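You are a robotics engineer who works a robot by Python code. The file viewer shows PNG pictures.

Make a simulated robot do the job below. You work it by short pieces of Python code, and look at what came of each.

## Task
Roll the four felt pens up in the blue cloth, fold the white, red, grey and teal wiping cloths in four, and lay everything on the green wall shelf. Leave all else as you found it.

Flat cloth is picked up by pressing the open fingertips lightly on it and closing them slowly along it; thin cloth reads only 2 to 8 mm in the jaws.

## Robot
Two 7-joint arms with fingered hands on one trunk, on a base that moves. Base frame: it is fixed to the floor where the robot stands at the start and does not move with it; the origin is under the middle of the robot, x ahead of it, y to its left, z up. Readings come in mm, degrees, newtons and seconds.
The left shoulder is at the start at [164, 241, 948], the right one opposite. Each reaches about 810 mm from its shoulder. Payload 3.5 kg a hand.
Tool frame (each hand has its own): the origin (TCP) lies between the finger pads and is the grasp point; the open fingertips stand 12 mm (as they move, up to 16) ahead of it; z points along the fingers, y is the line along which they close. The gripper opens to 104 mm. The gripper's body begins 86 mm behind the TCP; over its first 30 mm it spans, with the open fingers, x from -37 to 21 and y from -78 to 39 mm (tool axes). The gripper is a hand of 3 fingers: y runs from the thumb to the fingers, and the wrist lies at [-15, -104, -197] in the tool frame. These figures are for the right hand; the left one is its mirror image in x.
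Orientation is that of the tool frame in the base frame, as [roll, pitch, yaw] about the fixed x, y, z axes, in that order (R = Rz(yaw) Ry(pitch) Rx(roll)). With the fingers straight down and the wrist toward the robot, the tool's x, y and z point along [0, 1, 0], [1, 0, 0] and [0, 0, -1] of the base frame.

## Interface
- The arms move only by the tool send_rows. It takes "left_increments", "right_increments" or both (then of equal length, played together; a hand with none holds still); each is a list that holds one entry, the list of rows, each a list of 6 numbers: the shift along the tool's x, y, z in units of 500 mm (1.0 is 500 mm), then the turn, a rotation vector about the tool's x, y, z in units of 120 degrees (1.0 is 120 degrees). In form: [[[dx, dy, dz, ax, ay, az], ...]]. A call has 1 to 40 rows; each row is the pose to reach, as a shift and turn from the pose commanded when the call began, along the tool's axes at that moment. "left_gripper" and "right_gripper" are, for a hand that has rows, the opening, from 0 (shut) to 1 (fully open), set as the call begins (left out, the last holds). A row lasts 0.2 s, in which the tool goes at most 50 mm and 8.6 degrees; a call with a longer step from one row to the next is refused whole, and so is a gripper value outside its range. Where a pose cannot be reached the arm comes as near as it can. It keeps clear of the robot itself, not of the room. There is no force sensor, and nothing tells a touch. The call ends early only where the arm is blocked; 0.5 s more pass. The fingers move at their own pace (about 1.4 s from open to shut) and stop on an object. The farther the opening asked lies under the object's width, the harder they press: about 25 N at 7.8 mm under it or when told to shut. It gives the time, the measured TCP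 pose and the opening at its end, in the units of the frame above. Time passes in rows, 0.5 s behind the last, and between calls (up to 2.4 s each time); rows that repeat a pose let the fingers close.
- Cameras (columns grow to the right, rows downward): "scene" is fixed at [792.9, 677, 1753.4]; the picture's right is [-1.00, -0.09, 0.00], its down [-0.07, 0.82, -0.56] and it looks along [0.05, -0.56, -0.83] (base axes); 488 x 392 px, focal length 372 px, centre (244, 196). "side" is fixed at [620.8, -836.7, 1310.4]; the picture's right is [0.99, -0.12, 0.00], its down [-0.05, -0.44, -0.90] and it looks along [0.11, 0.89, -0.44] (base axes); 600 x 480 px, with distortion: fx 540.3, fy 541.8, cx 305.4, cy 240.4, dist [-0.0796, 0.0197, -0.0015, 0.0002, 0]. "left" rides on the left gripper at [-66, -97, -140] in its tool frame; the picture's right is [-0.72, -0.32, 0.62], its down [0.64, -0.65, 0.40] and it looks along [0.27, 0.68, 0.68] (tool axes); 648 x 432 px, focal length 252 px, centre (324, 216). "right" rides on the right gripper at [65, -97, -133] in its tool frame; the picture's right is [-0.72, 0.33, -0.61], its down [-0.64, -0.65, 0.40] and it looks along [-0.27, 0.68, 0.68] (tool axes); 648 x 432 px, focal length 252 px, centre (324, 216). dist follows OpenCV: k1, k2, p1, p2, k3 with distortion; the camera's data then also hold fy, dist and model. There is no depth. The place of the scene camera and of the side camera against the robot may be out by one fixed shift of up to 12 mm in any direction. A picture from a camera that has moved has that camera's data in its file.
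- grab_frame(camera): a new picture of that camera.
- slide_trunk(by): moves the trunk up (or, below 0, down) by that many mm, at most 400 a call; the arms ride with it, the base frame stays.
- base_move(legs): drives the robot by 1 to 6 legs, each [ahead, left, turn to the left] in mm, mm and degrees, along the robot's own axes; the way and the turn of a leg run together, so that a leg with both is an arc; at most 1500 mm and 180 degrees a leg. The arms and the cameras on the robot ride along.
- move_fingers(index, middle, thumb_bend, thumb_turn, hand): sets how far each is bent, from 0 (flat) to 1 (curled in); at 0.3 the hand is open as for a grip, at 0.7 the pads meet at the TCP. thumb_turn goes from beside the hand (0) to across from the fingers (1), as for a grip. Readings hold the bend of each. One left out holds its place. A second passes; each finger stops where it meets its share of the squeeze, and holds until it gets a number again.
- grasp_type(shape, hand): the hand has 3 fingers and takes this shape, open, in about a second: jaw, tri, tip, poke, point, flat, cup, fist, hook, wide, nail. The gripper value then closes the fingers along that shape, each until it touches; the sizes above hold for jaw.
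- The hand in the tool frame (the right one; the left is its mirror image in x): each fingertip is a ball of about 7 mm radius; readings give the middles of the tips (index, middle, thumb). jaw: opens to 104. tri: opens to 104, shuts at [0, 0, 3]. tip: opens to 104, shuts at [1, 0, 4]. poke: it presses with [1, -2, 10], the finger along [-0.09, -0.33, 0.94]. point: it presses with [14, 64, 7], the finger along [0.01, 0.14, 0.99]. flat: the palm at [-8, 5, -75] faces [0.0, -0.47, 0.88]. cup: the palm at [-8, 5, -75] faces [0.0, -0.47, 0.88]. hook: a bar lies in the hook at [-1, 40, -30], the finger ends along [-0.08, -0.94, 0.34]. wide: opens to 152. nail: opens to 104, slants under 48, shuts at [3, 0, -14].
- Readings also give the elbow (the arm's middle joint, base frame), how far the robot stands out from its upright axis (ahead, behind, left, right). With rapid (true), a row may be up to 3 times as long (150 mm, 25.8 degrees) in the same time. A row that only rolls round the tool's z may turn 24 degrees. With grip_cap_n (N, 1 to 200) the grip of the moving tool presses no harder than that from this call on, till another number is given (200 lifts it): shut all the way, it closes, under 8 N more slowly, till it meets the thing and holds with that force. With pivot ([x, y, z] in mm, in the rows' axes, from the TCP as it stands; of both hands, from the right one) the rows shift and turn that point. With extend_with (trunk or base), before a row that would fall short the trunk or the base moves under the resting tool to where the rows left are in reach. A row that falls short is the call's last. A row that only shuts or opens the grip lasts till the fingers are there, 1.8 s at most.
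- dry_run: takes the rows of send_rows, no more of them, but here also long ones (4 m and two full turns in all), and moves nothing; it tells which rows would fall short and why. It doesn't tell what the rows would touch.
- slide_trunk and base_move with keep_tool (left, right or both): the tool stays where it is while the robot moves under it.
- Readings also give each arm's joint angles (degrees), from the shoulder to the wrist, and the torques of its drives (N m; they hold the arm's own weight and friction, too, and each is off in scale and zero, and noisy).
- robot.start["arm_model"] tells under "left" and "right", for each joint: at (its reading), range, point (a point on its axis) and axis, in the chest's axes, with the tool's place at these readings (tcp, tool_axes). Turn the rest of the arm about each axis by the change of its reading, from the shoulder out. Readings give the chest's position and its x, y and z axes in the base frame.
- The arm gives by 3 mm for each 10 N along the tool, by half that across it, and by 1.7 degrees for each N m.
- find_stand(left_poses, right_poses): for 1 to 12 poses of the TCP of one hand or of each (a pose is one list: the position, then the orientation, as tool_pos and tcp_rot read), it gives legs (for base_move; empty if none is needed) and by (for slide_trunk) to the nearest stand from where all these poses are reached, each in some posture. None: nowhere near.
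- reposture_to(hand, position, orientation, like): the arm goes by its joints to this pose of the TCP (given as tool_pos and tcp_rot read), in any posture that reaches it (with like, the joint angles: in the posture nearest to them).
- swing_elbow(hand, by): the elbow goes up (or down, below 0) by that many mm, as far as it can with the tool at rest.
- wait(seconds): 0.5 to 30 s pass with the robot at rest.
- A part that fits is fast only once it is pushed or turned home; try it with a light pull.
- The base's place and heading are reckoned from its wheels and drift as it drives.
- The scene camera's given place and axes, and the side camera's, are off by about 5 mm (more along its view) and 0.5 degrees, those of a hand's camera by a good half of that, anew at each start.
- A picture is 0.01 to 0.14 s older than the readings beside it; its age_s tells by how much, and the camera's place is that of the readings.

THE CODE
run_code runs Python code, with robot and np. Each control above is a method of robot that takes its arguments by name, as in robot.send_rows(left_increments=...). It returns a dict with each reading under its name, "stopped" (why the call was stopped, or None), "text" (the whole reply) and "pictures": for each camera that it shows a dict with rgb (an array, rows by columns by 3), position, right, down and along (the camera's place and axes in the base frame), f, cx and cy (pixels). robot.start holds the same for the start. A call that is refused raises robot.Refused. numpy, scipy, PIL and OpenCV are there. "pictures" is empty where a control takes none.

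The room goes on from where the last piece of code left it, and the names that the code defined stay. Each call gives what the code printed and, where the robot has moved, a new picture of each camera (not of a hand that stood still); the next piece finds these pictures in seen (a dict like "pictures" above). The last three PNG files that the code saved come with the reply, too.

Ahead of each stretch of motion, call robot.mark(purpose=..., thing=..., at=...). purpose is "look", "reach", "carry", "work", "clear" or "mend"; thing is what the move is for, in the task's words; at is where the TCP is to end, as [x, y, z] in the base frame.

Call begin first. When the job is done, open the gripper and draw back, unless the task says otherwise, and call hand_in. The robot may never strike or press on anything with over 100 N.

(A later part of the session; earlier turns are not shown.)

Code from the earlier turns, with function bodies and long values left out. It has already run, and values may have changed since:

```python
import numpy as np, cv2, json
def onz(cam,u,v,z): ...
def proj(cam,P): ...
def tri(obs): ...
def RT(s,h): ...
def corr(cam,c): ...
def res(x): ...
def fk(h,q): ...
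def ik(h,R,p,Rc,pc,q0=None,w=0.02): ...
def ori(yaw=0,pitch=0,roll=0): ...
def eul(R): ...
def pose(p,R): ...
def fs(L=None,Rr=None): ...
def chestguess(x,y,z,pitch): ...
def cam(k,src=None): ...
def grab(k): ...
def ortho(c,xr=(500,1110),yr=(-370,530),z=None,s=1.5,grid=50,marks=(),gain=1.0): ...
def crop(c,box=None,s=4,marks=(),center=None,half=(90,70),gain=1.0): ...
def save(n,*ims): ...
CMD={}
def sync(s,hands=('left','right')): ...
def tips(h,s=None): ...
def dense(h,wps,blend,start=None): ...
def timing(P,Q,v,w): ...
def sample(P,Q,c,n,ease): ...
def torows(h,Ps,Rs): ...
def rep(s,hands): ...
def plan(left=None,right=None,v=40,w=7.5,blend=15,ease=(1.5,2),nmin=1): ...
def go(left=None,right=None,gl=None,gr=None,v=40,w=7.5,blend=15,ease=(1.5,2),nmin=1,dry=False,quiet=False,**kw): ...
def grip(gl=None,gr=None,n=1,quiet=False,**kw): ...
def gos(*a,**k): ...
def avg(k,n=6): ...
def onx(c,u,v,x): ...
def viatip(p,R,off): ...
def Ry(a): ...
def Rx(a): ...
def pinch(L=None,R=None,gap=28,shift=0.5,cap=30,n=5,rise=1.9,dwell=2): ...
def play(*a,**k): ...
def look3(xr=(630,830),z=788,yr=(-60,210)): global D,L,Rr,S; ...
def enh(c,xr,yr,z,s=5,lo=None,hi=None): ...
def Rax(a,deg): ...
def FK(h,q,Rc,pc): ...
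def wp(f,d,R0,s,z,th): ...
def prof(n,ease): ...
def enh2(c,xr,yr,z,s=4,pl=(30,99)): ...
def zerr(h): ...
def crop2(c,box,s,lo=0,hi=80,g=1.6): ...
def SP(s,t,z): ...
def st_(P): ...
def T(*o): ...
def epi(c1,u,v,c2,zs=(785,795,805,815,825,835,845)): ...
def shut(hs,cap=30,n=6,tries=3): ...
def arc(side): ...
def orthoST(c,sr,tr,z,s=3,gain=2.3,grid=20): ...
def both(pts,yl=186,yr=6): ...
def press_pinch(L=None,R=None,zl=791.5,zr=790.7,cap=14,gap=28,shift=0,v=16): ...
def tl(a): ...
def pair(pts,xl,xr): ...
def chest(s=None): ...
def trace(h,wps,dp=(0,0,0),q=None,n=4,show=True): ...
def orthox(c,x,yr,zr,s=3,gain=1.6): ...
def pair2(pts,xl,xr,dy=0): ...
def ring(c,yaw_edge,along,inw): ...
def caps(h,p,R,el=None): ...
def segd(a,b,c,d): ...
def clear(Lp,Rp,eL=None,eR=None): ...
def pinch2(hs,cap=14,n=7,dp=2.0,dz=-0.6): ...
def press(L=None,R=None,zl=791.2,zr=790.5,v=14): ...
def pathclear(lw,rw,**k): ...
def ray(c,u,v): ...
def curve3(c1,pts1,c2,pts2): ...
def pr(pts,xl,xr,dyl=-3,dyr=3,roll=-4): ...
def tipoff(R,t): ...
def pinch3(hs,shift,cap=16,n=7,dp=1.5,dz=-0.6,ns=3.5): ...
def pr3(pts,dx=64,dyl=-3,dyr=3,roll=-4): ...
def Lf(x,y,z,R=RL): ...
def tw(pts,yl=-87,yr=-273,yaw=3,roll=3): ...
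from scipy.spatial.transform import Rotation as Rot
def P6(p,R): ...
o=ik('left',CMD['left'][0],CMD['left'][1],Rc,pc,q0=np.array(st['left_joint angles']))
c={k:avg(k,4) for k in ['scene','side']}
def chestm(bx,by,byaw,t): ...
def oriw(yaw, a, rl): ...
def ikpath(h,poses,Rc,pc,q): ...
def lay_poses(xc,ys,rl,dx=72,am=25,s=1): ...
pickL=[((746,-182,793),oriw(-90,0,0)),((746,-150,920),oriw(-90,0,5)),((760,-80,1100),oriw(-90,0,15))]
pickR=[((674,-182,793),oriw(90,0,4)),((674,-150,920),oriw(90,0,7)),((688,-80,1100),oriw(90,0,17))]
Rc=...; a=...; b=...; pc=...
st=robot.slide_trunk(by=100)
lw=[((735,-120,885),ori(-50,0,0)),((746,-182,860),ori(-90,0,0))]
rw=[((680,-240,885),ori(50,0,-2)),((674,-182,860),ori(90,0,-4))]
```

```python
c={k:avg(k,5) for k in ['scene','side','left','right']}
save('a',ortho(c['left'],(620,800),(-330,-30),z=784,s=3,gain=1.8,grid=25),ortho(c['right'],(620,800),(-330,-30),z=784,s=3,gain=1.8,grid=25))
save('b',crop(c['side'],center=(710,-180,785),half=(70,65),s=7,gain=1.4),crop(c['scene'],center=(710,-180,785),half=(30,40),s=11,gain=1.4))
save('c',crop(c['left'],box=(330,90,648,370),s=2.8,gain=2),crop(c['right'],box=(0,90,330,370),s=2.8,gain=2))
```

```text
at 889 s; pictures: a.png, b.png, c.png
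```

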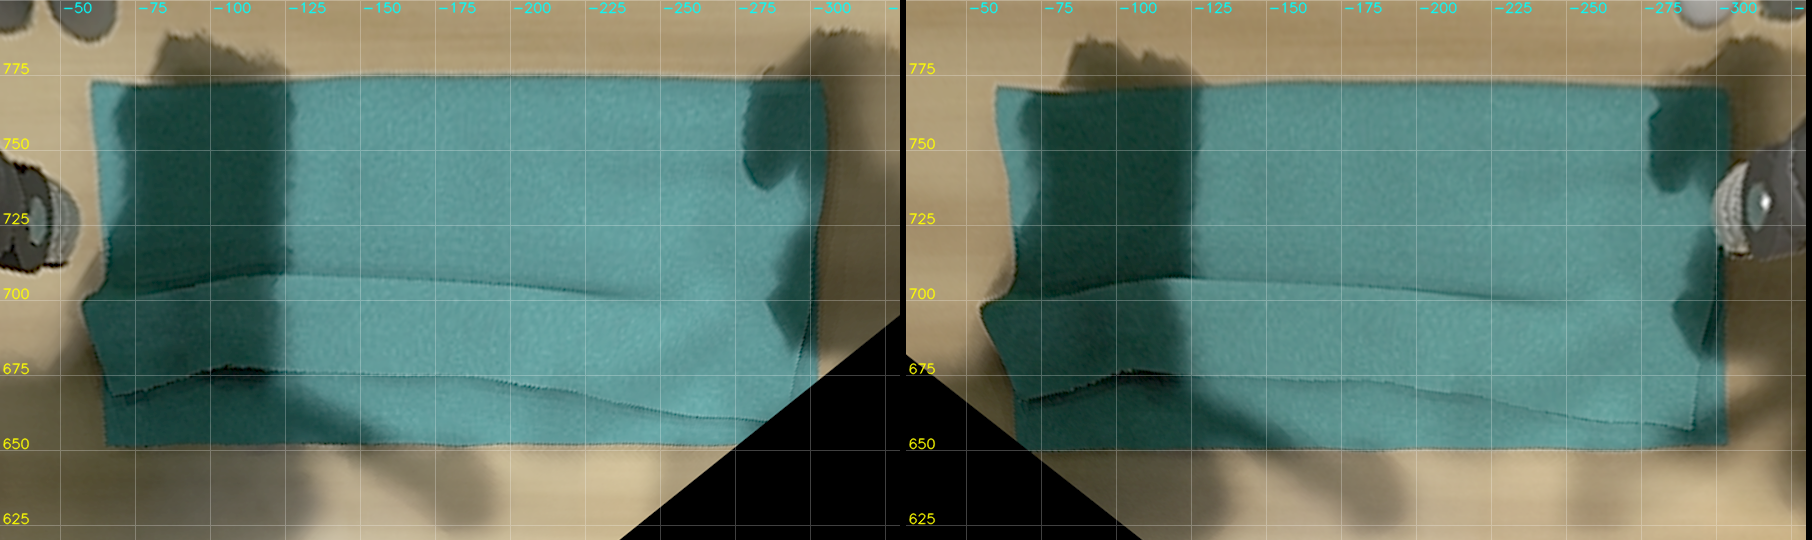

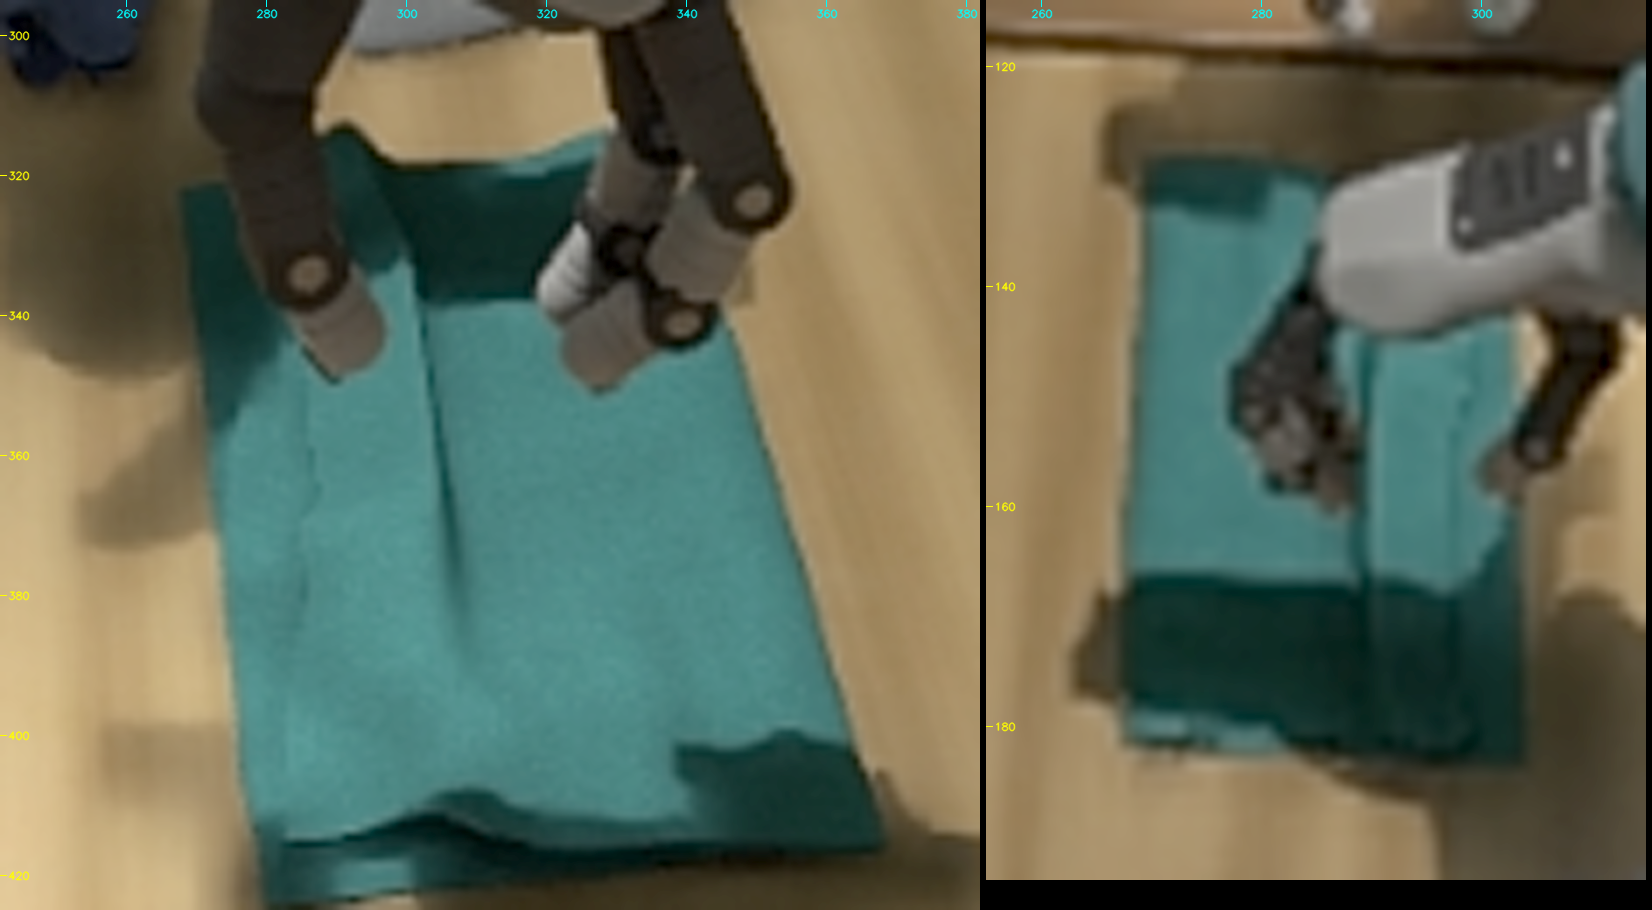

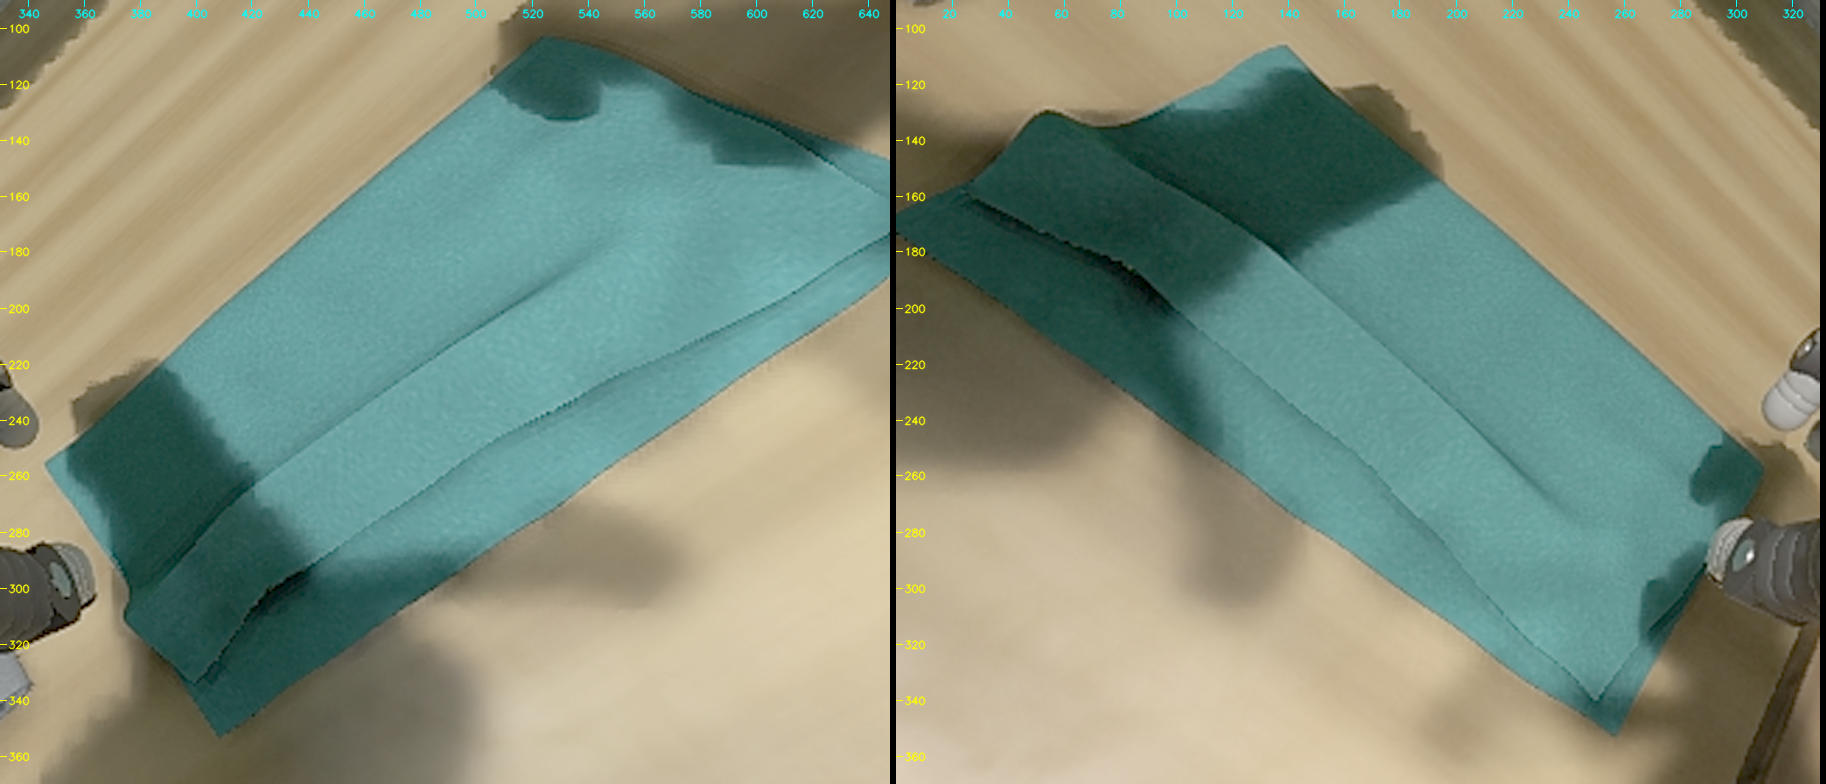

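```python
robot.mark(purpose="reach",thing="teal wiping cloth",at=[737,-183,850])
lw=[((745,-110,885),ori(-50,0,0)),((772,-183,850),ori(-90,1,0))]
rw=[((690,-250,885),ori(50,0,-2)),((703,-183,850),ori(90,1,-4))]
pcq=pathclear(lw,rw,v=30); print(pcq)
assert pcq[0]>=8
go(lw,rw,dry=True,v=30)
gos(lw,rw,v=30,gl=38,gr=38)
print(st['left_elbow'],st['right_elbow'])
```

```text
(8, 'back', 'back', 9)
dry 14 ok
left p [ 771.6 -183.   851.5] err [-0.4 -0.   1.5] rot err 0.4 w 38.4 q [69, -5, -73, 39, 90, -57, -59] tipz [847.8 847.9 847.4]
right p [ 702.6 -183.   851.2] err [-0.4 -0.   1.2] rot err 0.4 w 39.5 q [52, 34, -62, 92, 80, -61, -50] tipz [847.  848.6 848.3]
[570.0, 93.0, 1105.0] [498.0, -482.0, 1061.0]
at 893 s; pictures: scene, right, left, side
```

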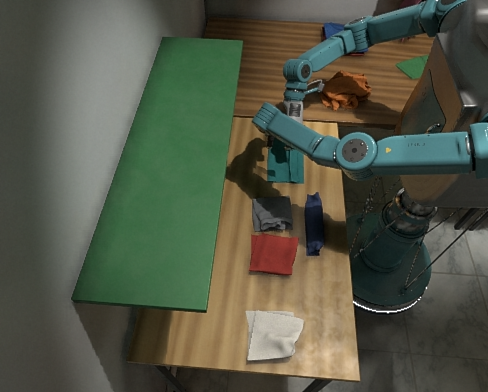

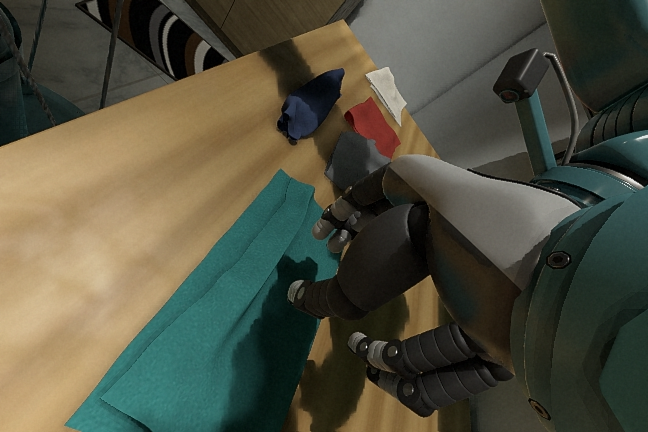

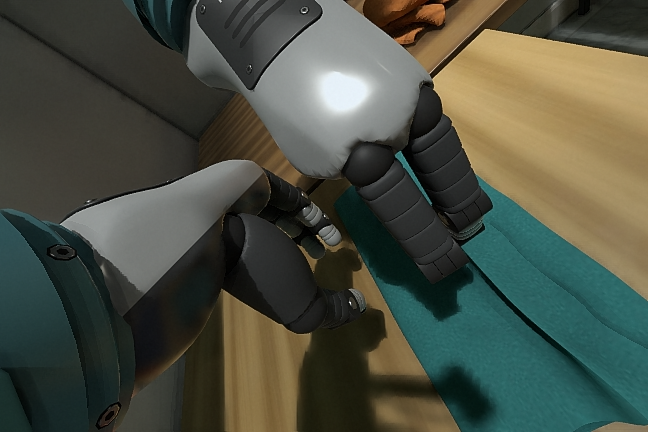

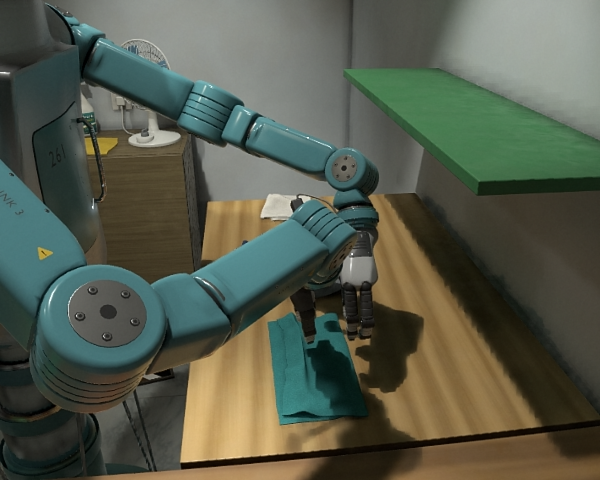

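```python
st=robot.base_move(legs=[[108,0,-4]],keep_tool='both'); sync(st)
print(st['stopped'],st['robot x, y, heading'],st['chest position'],st['left_tool_pos'],st['right_tool_pos'],st['left_tcp_rot'],st['right_tcp_rot'],st['stands out'])
print(st['left_joint angles'],st['right_joint angles'])
c={k:avg(k,5) for k in ['scene','side','left','right']}
save('a',ortho(c['left'],(620,800),(-330,-30),z=784,s=3,gain=1.8,grid=25),ortho(c['right'],(620,800),(-330,-30),z=784,s=3,gain=1.8,grid=25))
```

```text
None [350.3, -94.0, -4.3] [388.0, -97.6, 1234.5] [771.1, -184.5, 850.9] [702.3, -184.2, 850.5] [179.1, -0.3, -0.4] [179.1, 4.4, 179.4] [480.0, 240.0, 360.0, 480.0]
[63.0, 16.7, -80.7, 87.2, 71.8, -51.5, -22.5] [45.9, 39.7, -66.7, 113.7, 68.2, -58.6, -34.7]
at 896 s; pictures: scene, side, a.png
```

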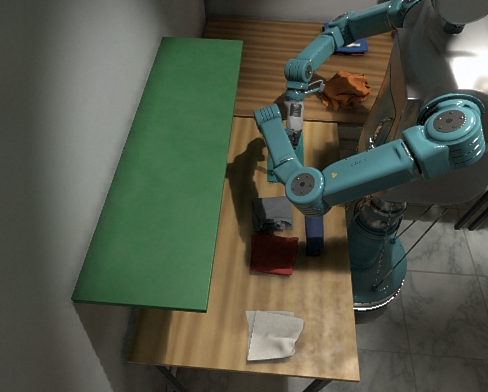

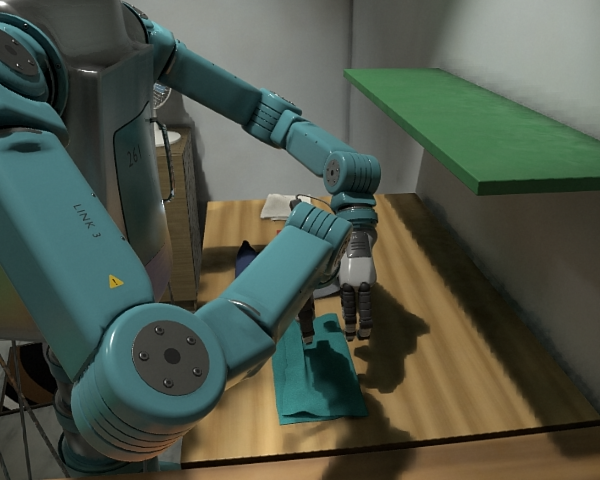

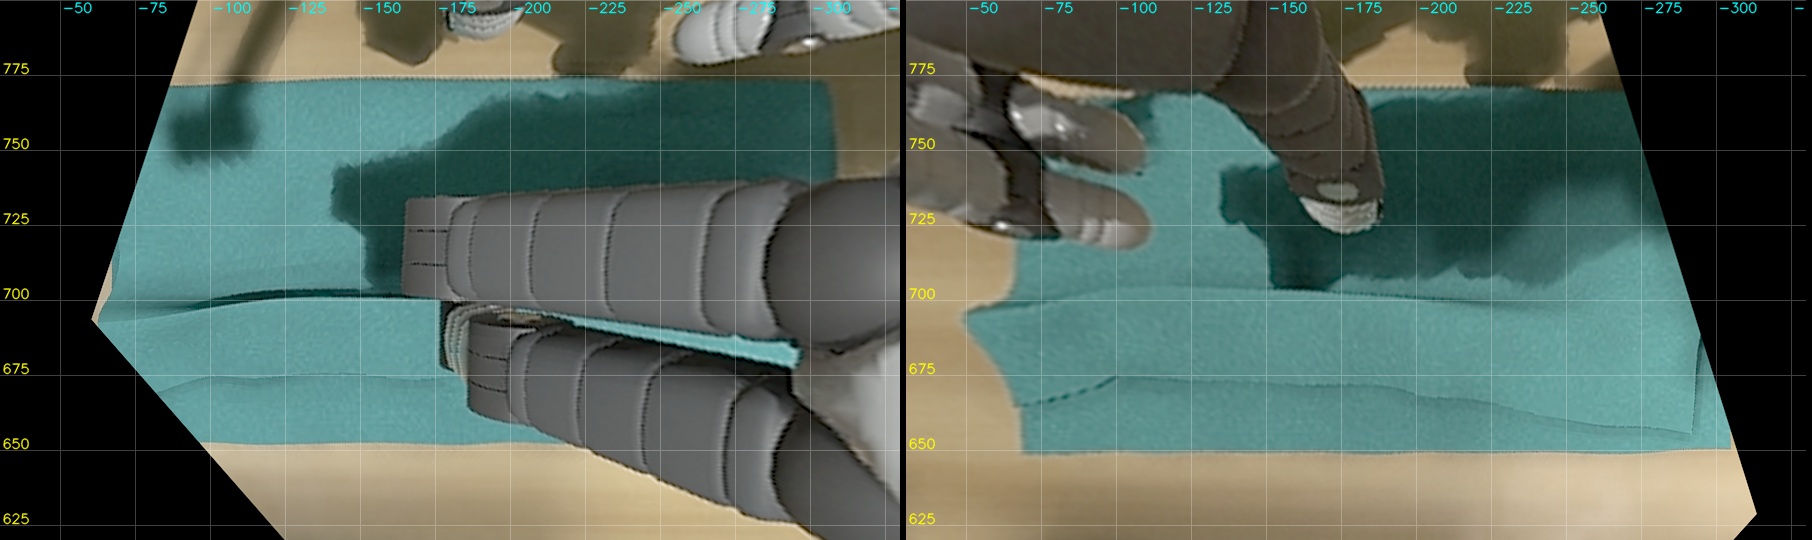

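```python
robot.mark(purpose="reach",thing="teal wiping cloth",at=[716,-185,797])
RL=ori(-90,1,0);RR=ori(90,1,-4)
lw=[((773,-185,812),RL),((771,-185,803),RL),((752,-185,800),RL)]
rw=[((706,-185,812),RR),((703,-185,798),RR),((684,-185,796.5),RR)]
print(pathclear(lw,rw,v=10))
gos(lw,rw,v=10,blend=5)
c={k:avg(k,5) for k in ['side','left','right']}
save('a',ortho(c['left'],(620,800),(-330,-30),z=784,s=3,gain=1.8,grid=25),ortho(c['right'],(620,800),(-330,-30),z=784,s=3,gain=1.8,grid=25))
save('b',crop(c['side'],center=(710,-180,785),half=(70,65),s=7,gain=1.4))
print(tips('left'),tips('right'),zerr('right'))
```

```text
(17, 'back', 'back', 5)
left p [ 751.7 -185.1  800.6] err [-0.3 -0.1  0.6] rot err 0.2 w 38.4 q [57, 16, -83, 85, 67, -47, -23] tipz [796.9 796.9 796.5]
right p [ 683.5 -184.8  796.5] err [-0.5  0.2  0. ] rot err 0.2 w 39.5 q [40, 39, -69, 109, 65, -53, -40] tipz [792.3 793.7 793.7]
[[ 744.9 -210.9  796.9]
 [ 762.9 -211.   796.9]
 [ 751.5 -159.7  796.5]] [[ 678.5 -159.1  792.3]
 [ 694.9 -158.4  793.7]
 [ 683.7 -211.9  793.7]] 0.0
at 898 s; pictures: scene, right, left, side, a.png, b.png
```

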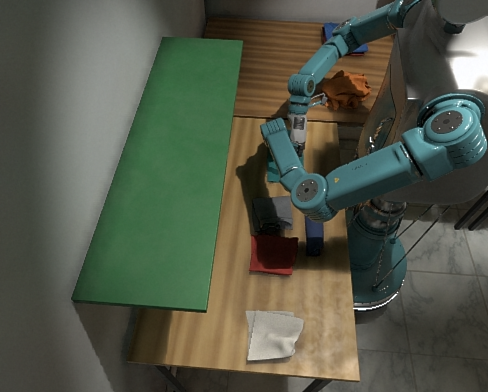

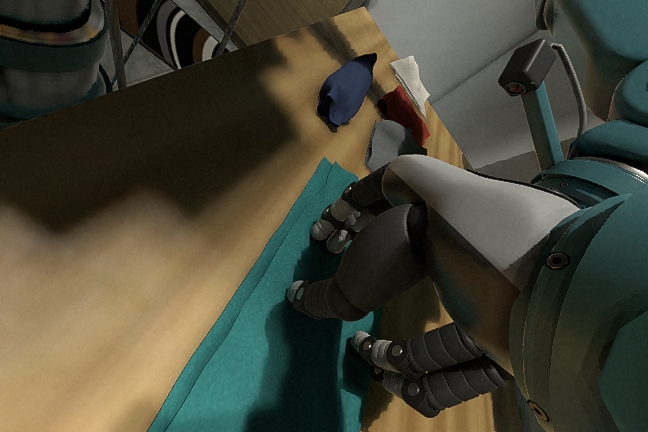

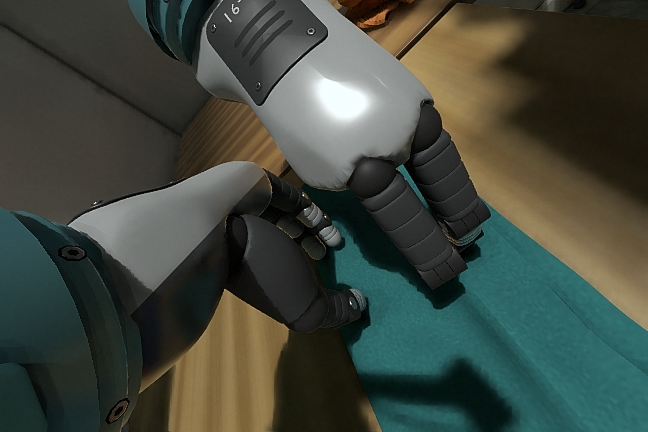

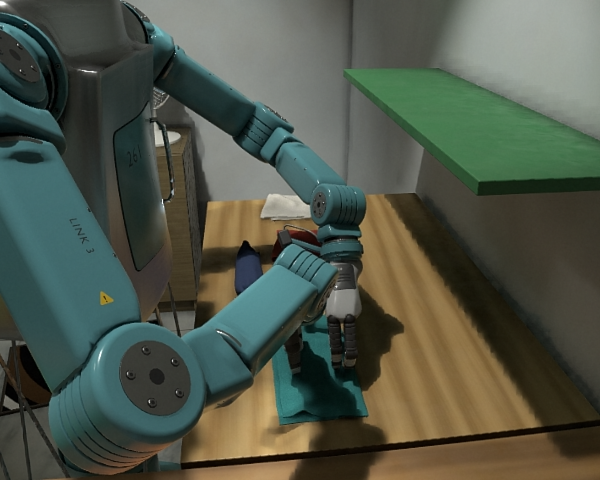

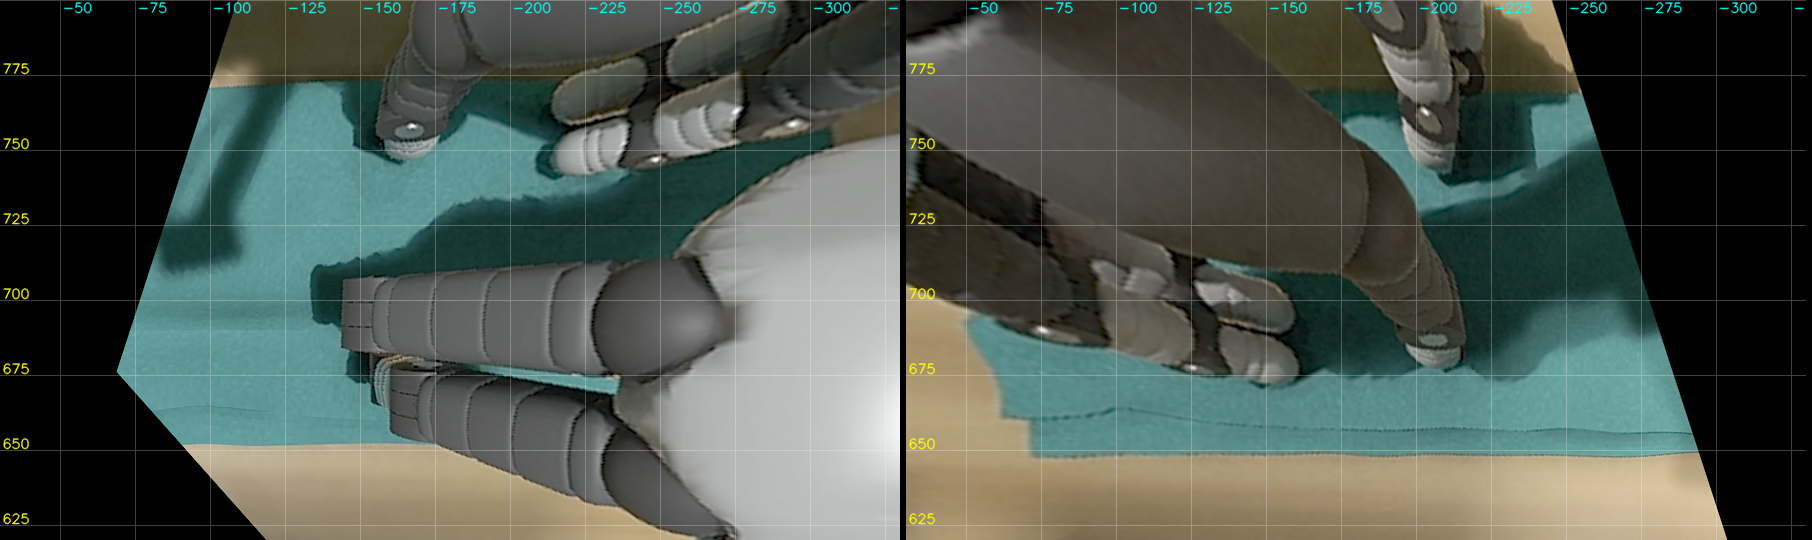

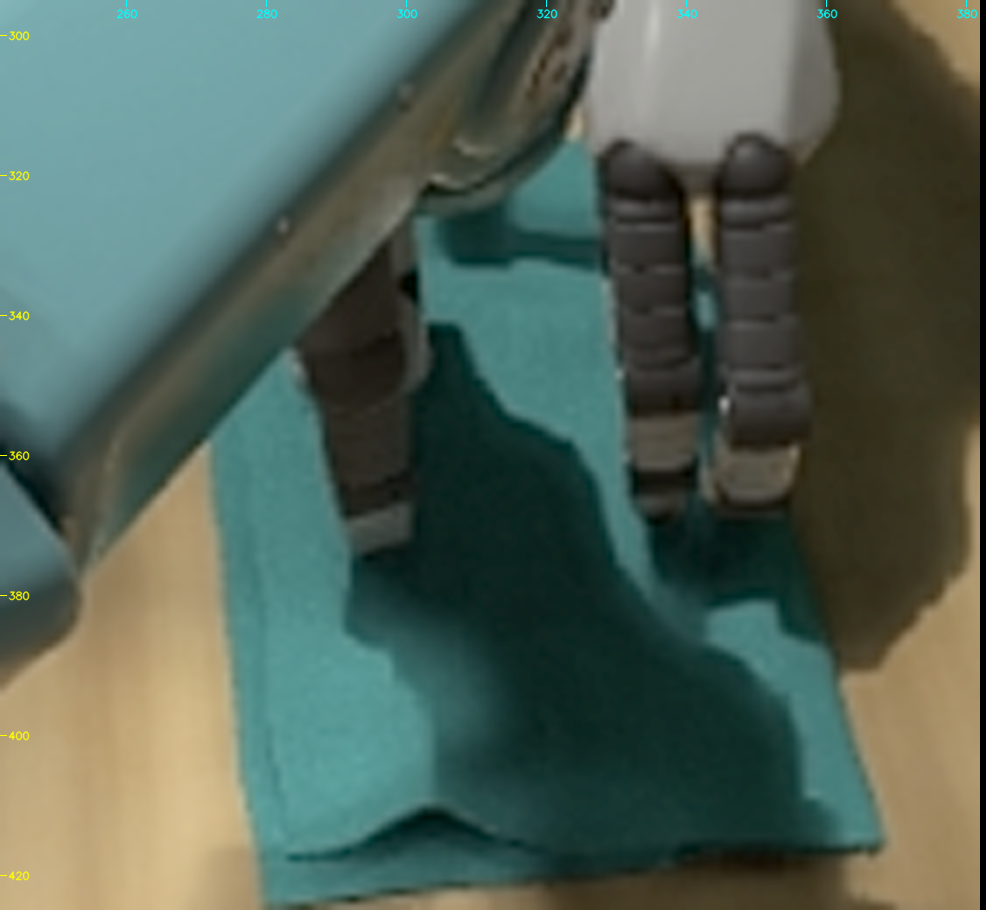

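```python
robot.mark(purpose="reach",thing="teal wiping cloth",at=[711,-185,792])
hs=press(((744,-185),RL),((678,-185),RR),zl=791.6,zr=791.0)
print(zerr('left'),zerr('right'))
robot.mark(purpose="work",thing="teal wiping cloth",at=[711,-185,825])
pinch2(hs,cap=16,dp=1.5,dz=-.6)
gos([((744,-185,825),RL)],[((678,-185,825),RR)],v=10)
c={k:avg(k,5) for k in ['side','left','right']}
save('b',crop(c['side'],center=(710,-180,800),half=(70,65),s=7,gain=1.4))
save('c',crop(c['left'],box=(200,100,648,432),s=2,gain=1.8),crop(c['right'],box=(100,100,548,432),s=2,gain=1.8))
```

```text
above [np.float64(0.3), np.float64(0.3)] [38.4, 39.5]
press [np.float64(1.8), np.float64(2.6)]
1.7999999999999545 2.6000000000000227
[('left', 0.0, np.float64(3.4), [[-6.0, 3.8, 4.2], [11.5, 5.5, 4.8], [1.0, -13.5, 3.4]]), ('right', 7.8, np.float64(3.3), [[6.2, 6.9, 3.7], [-11.2, 5.6, 3.6], [-0.9, -16.8, 3.4]])]
[('left', 0.0, np.float64(3.0), [[-7.8, 4.6, 3.8], [9.6, 5.3, 3.9], [0.3, -10.8, 5.0]]), ('right', 3.1, np.float64(2.2), [[5.8, 4.0, 2.5], [-10.3, 3.2, 4.2], [0.3, -13.0, 2.4]])]
[('left', 0.0, np.float64(3.0), [[-7.8, 4.6, 3.8], [9.6, 5.3, 3.9], [0.3, -10.8, 5.0]]), ('right', 0.0, np.float64(1.8), [[6.9, 2.7, 3.0], [-11.2, 3.1, 3.1], [0.0, -12.4, 2.7]])]
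left p [ 743.9 -185.   825.3] err [-0.1  0.   0.3] rot err 0.3 w 0.0 q [58, 17, -82, 90, 65, -50, -19] tipz [821.6 821.  820.1]
right p [ 678.3 -185.   825. ] err [0.3 0.  0. ] rot err 0.4 w 0.0 q [41, 41, -68, 115, 65, -55, -36] tipz [821.7 821.9 822. ]
at 905 s; pictures: scene, right, left, side, b.png, c.png
```

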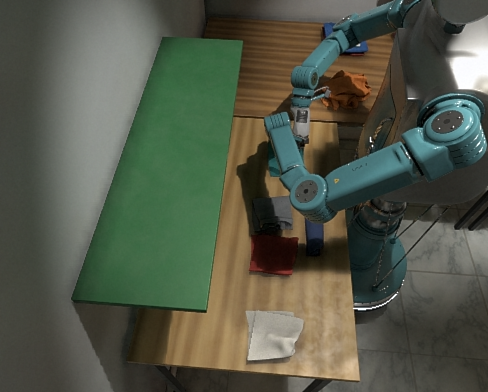

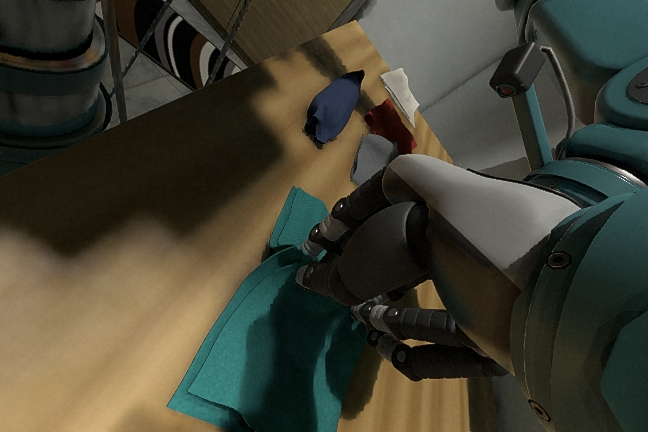

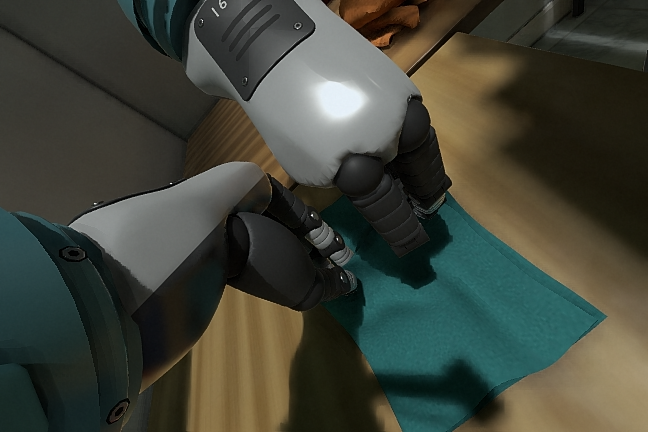

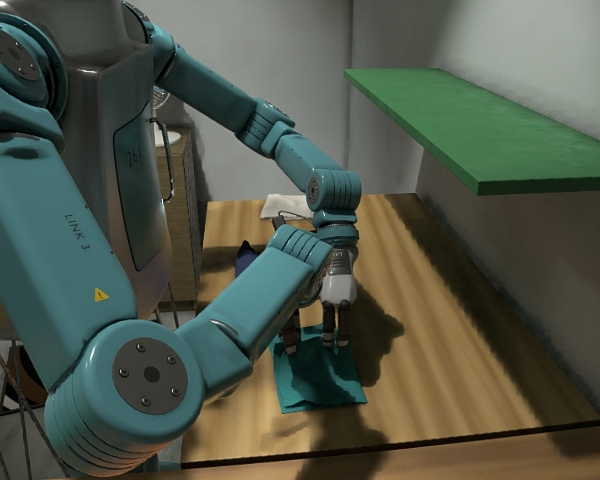

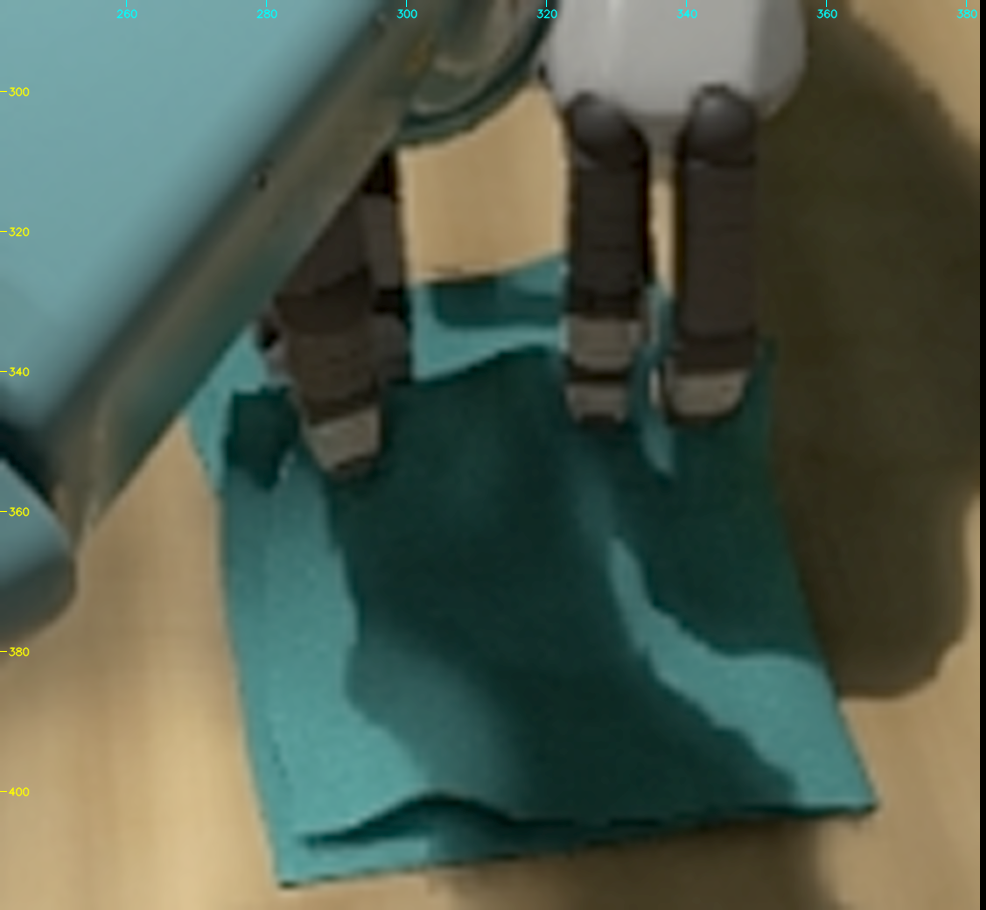

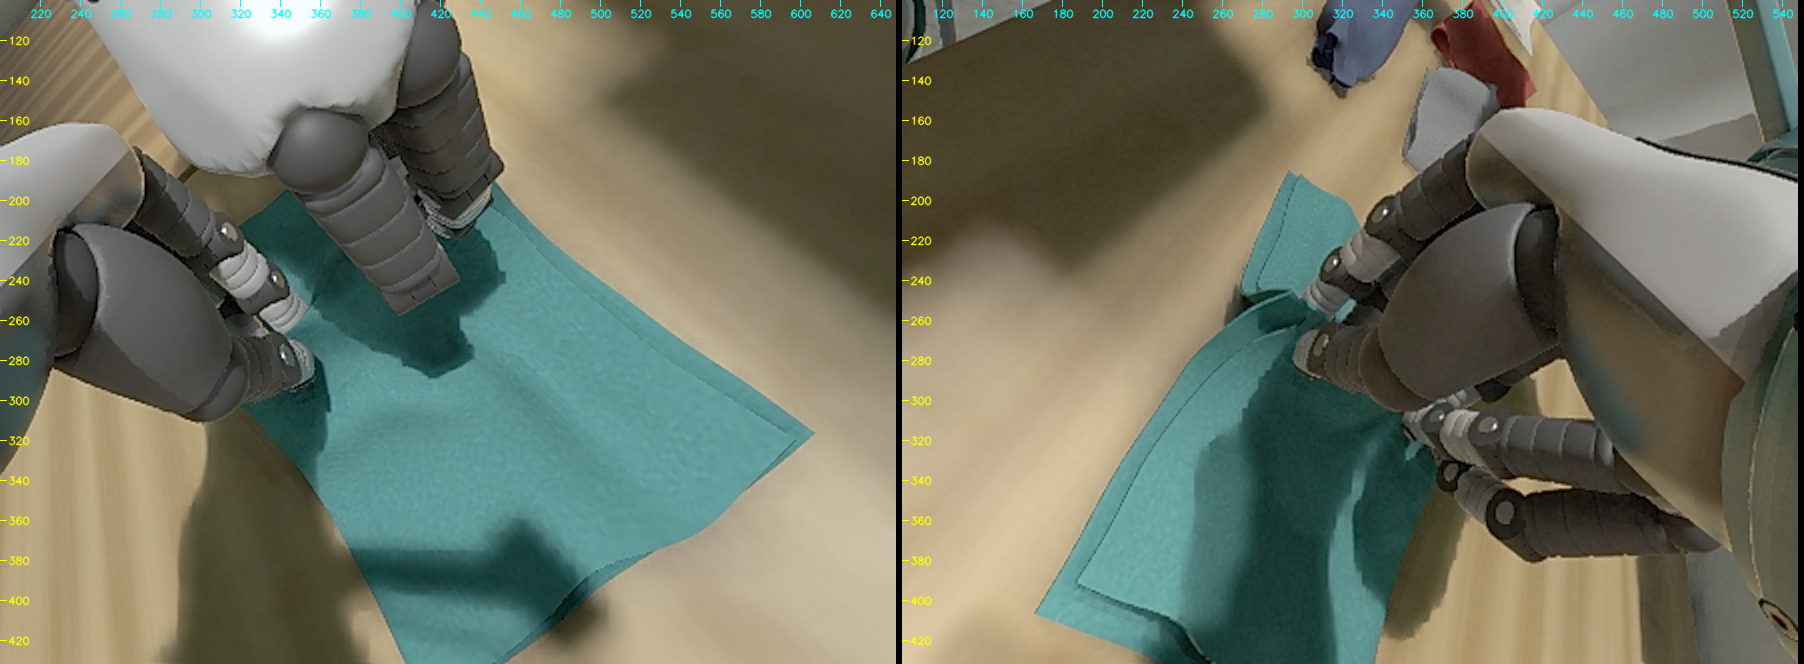

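```python
robot.mark(purpose="work",thing="teal wiping cloth",at=[711,-180,925])
lw=[((744.5,-185,870),RL),((745,-183,925),oriw(-90,0,5))]
rw=[((677.5,-185,870),RR),((677,-183,925),oriw(90,0,8))]
print(pathclear(lw,rw,v=16))
gos(lw,rw,v=16)
c={k:avg(k,5) for k in ['scene','side','left','right']}
save('b',crop(c['side'],center=(710,-180,860),half=(70,70),s=6,gain=1.4),crop(c['scene'],center=(710,-180,860),half=(35,42),s=10,gain=1.4))
save('c',crop(c['left'],box=(200,100,648,432),s=2,gain=1.8),crop(c['right'],box=(100,100,548,432),s=2,gain=1.8))
```

```text
(16, 'cam', 'back', 7)
left p [ 744.4 -182.8  925.9] err [-0.6  0.2  0.9] rot err 0.3 w 0.0 q [68, 20, -79, 105, 63, -60, -6] tipz [921.4 922.4 922.4]
right p [ 677.4 -182.9  925.3] err [0.4 0.1 0.3] rot err 0.2 w 0.0 q [50, 43, -63, 129, 66, -67, -23] tipz [920.3 921.6 922.6]
at 907 s; pictures: scene, right, left, side, b.png, c.png
```

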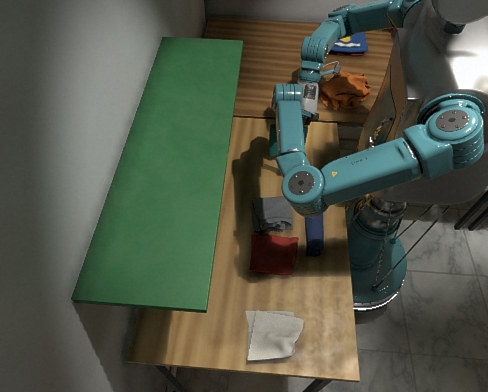

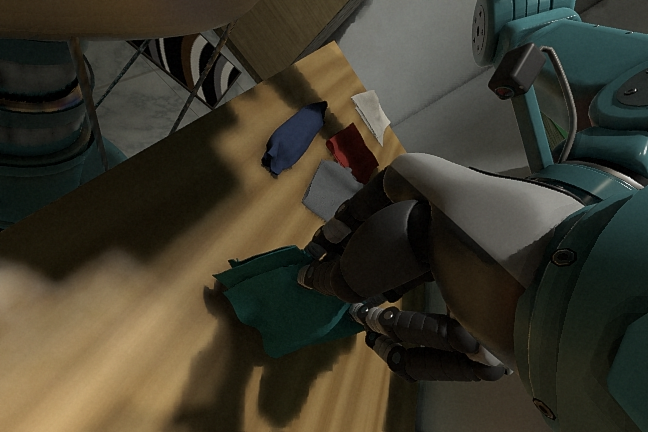

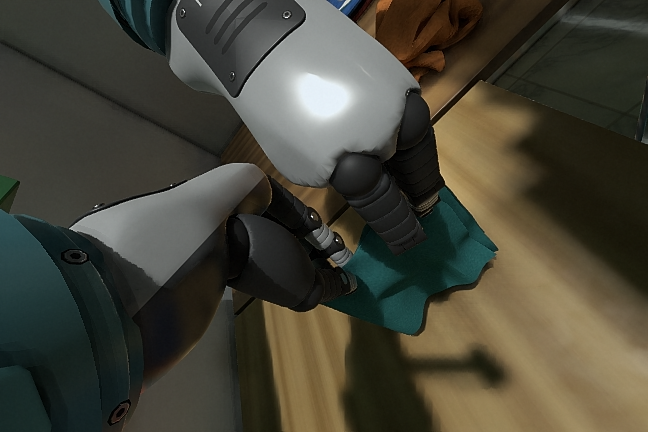

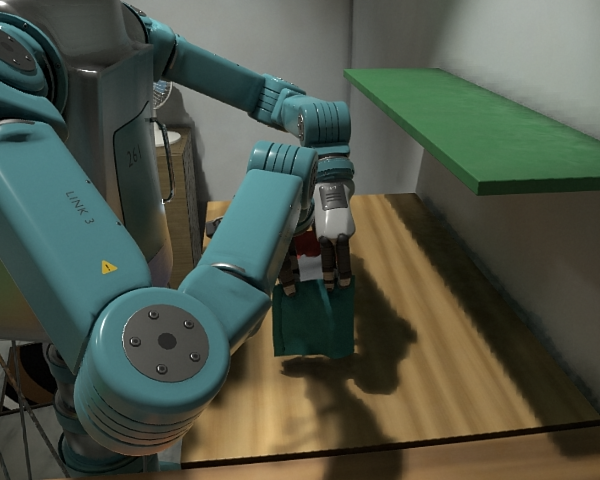

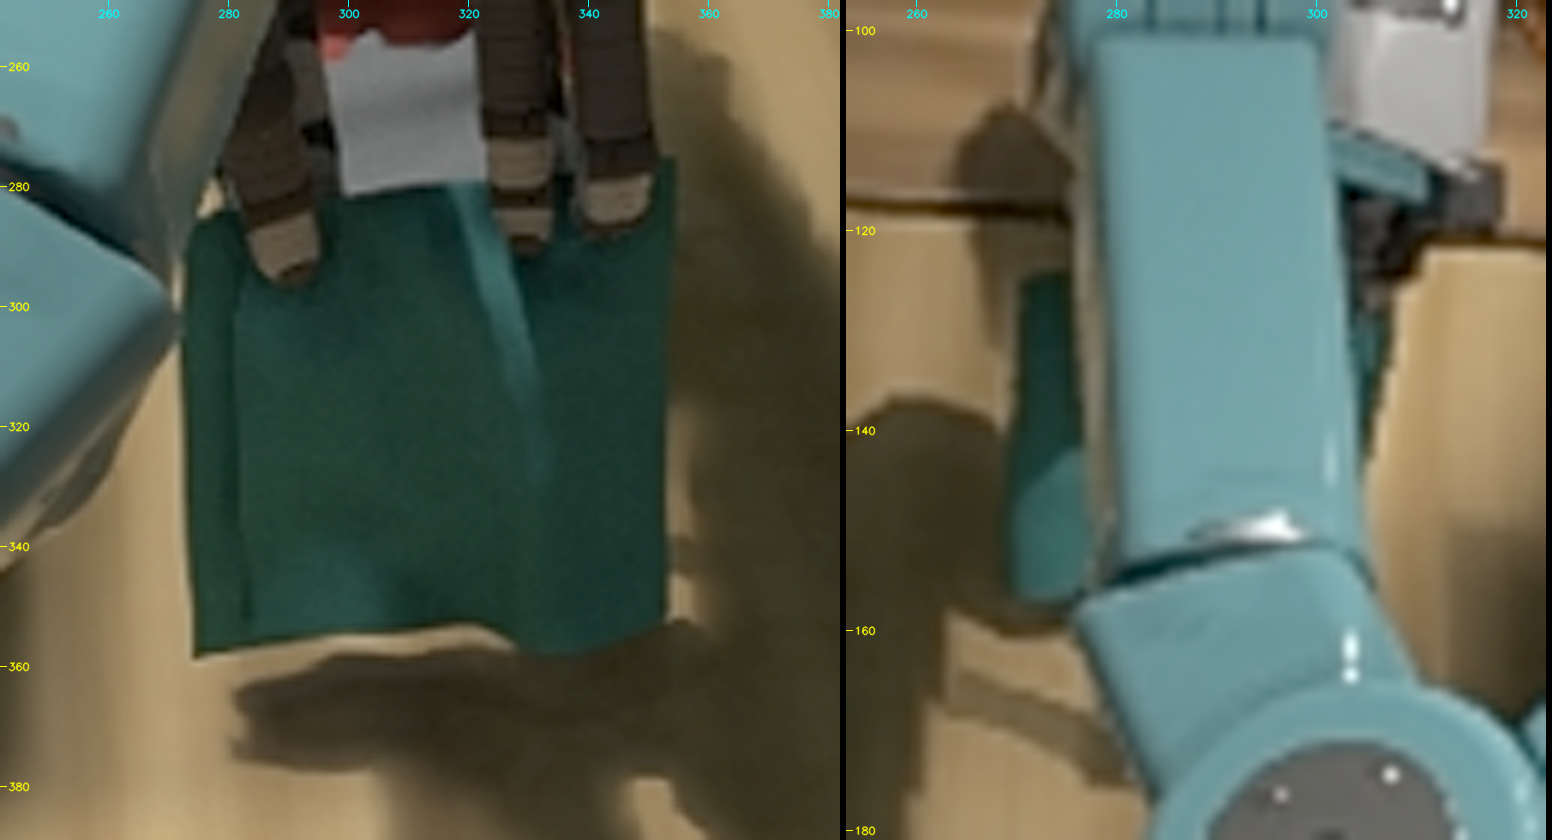

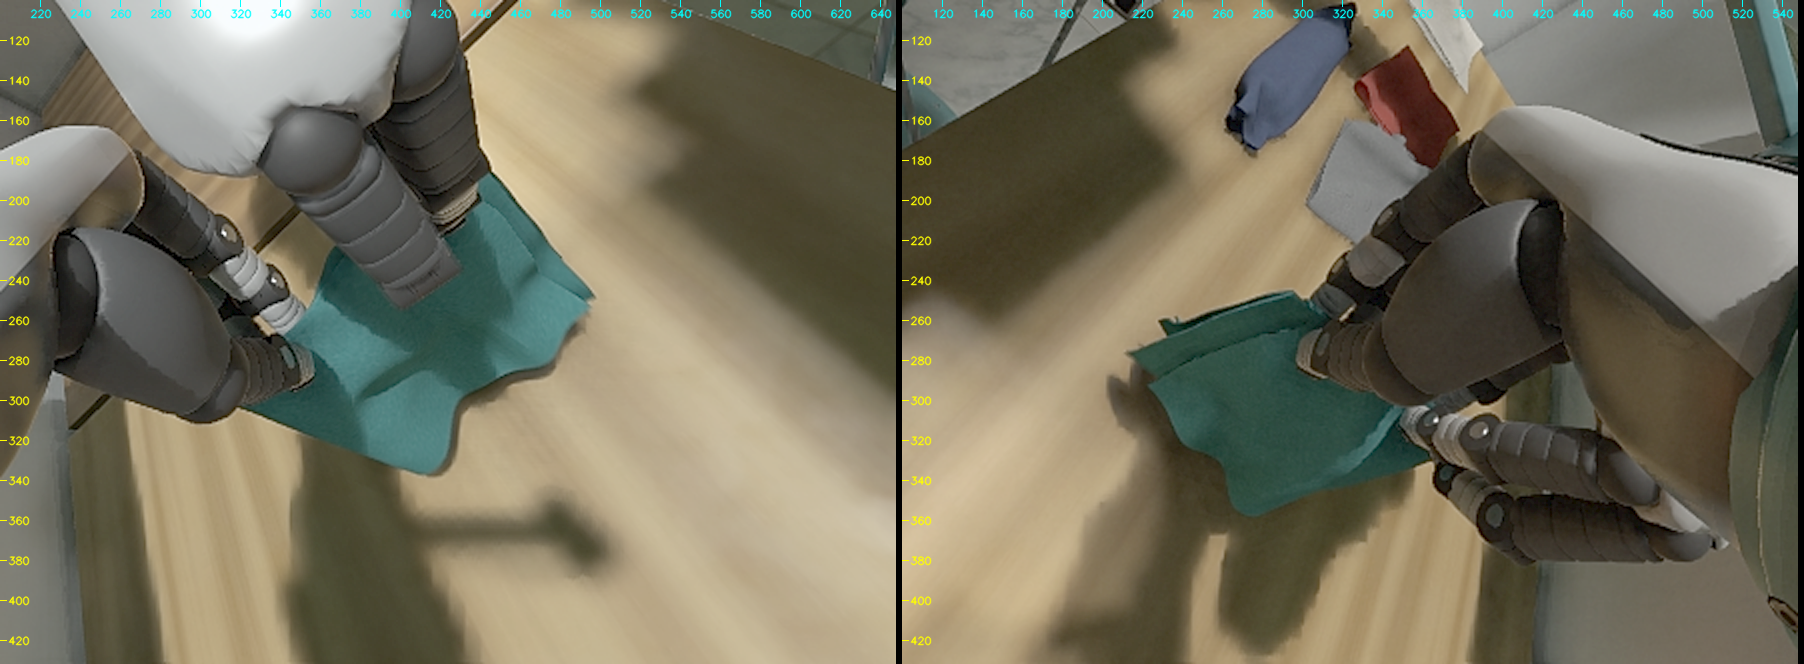

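```python
def IL(pts,dx=68,dr=3,dyl=0,dyr=0):
    lw=[((x+dx/2,y+dyl,z),oriw(-90,a,rl)) for x,y,z,a,rl in pts]
    rw=[((x-dx/2,y+dyr,z),oriw(90,a,rl+dr)) for x,y,z,a,rl in pts]
    return lw,rw
pts=[(725,-120,1080,0,12),(755,-20,1235,3,18),(830,25,1258,5,20),(945,36,1254,8,20),(945,10,1205,15,20),(945,-40,1155,22,20),(945,-75,1135,25,20)]
lw,rw=IL(pts)
print(pathclear(lw,rw,v=40))
Rc,pc=chest()
for h,w_ in (('left',lw),('right',rw)):
    for x in ikpath(h,w_,Rc,pc,np.array(st[h+'_joint angles'])): print(h,x)
r=go(lw,rw,dry=True,v=45)
print(T(('side',274,358),('right',214,276)) if False else '')
```

```text
(1, 'cam', 'back', 18)
left (array([ 93.,  32., -77., 118.,  82., -64.,  -2.]), 0.0, 26, array([ 705.,  258., 1222.]))
left (array([113.,  44., -70., 110., 106., -77., -18.]), 0.0, 34, array([ 663.,  313., 1309.]))
left (array([114.,  43., -73.,  92., 107., -81., -35.]), 0.0, 34, array([ 664.,  307., 1317.]))
left (array([114.,  26., -74.,  53., 103., -86., -58.]), 0.0, 29, array([ 701.,  226., 1326.]))
left (array([111.,  23., -79.,  60.,  97., -82., -51.]), 0.0, 33, array([ 709.,  214., 1312.]))
left (array([108.,  15., -83.,  59.,  90., -80., -43.]), 0.0, 35, array([ 720.,  169., 1297.]))
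left (array([107.,   7., -84.,  53.,  87., -80., -41.]), 0.0, 30, array([ 723.,  129., 1290.]))
right (array([ 94.,  33., -78., 131.,  79., -63.,   2.]), 0.0, 13, array([ 646., -500., 1228.]))
right (array([115.,  13., -72., 107.,  93., -66.,  -0.]), 0.0, 36, array([ 667., -402., 1336.]))
right (array([114.,   3., -73.,  84.,  95., -64., -16.]), 0.0, 26, array([ 674., -350., 1336.]))
right (array([112., -10., -70.,  44., 103., -65., -48.]), 0.0, 13, array([ 674., -281., 1320.]))
right (array([ 99.,   1., -67.,  62.,  99., -59., -47.]), 0.0, 24, array([ 691., -341., 1262.]))
right (array([ 85.,  11., -59.,  73.,  97., -58., -55.]), 0.0, 34, array([ 684., -394., 1190.]))
right (array([ 78.,  15., -53.,  77.,  98., -60., -60.]), 0.0, 38, array([ 673., -418., 1158.]))
dry 18 ok
at 909 s; pictures: scene, side
```

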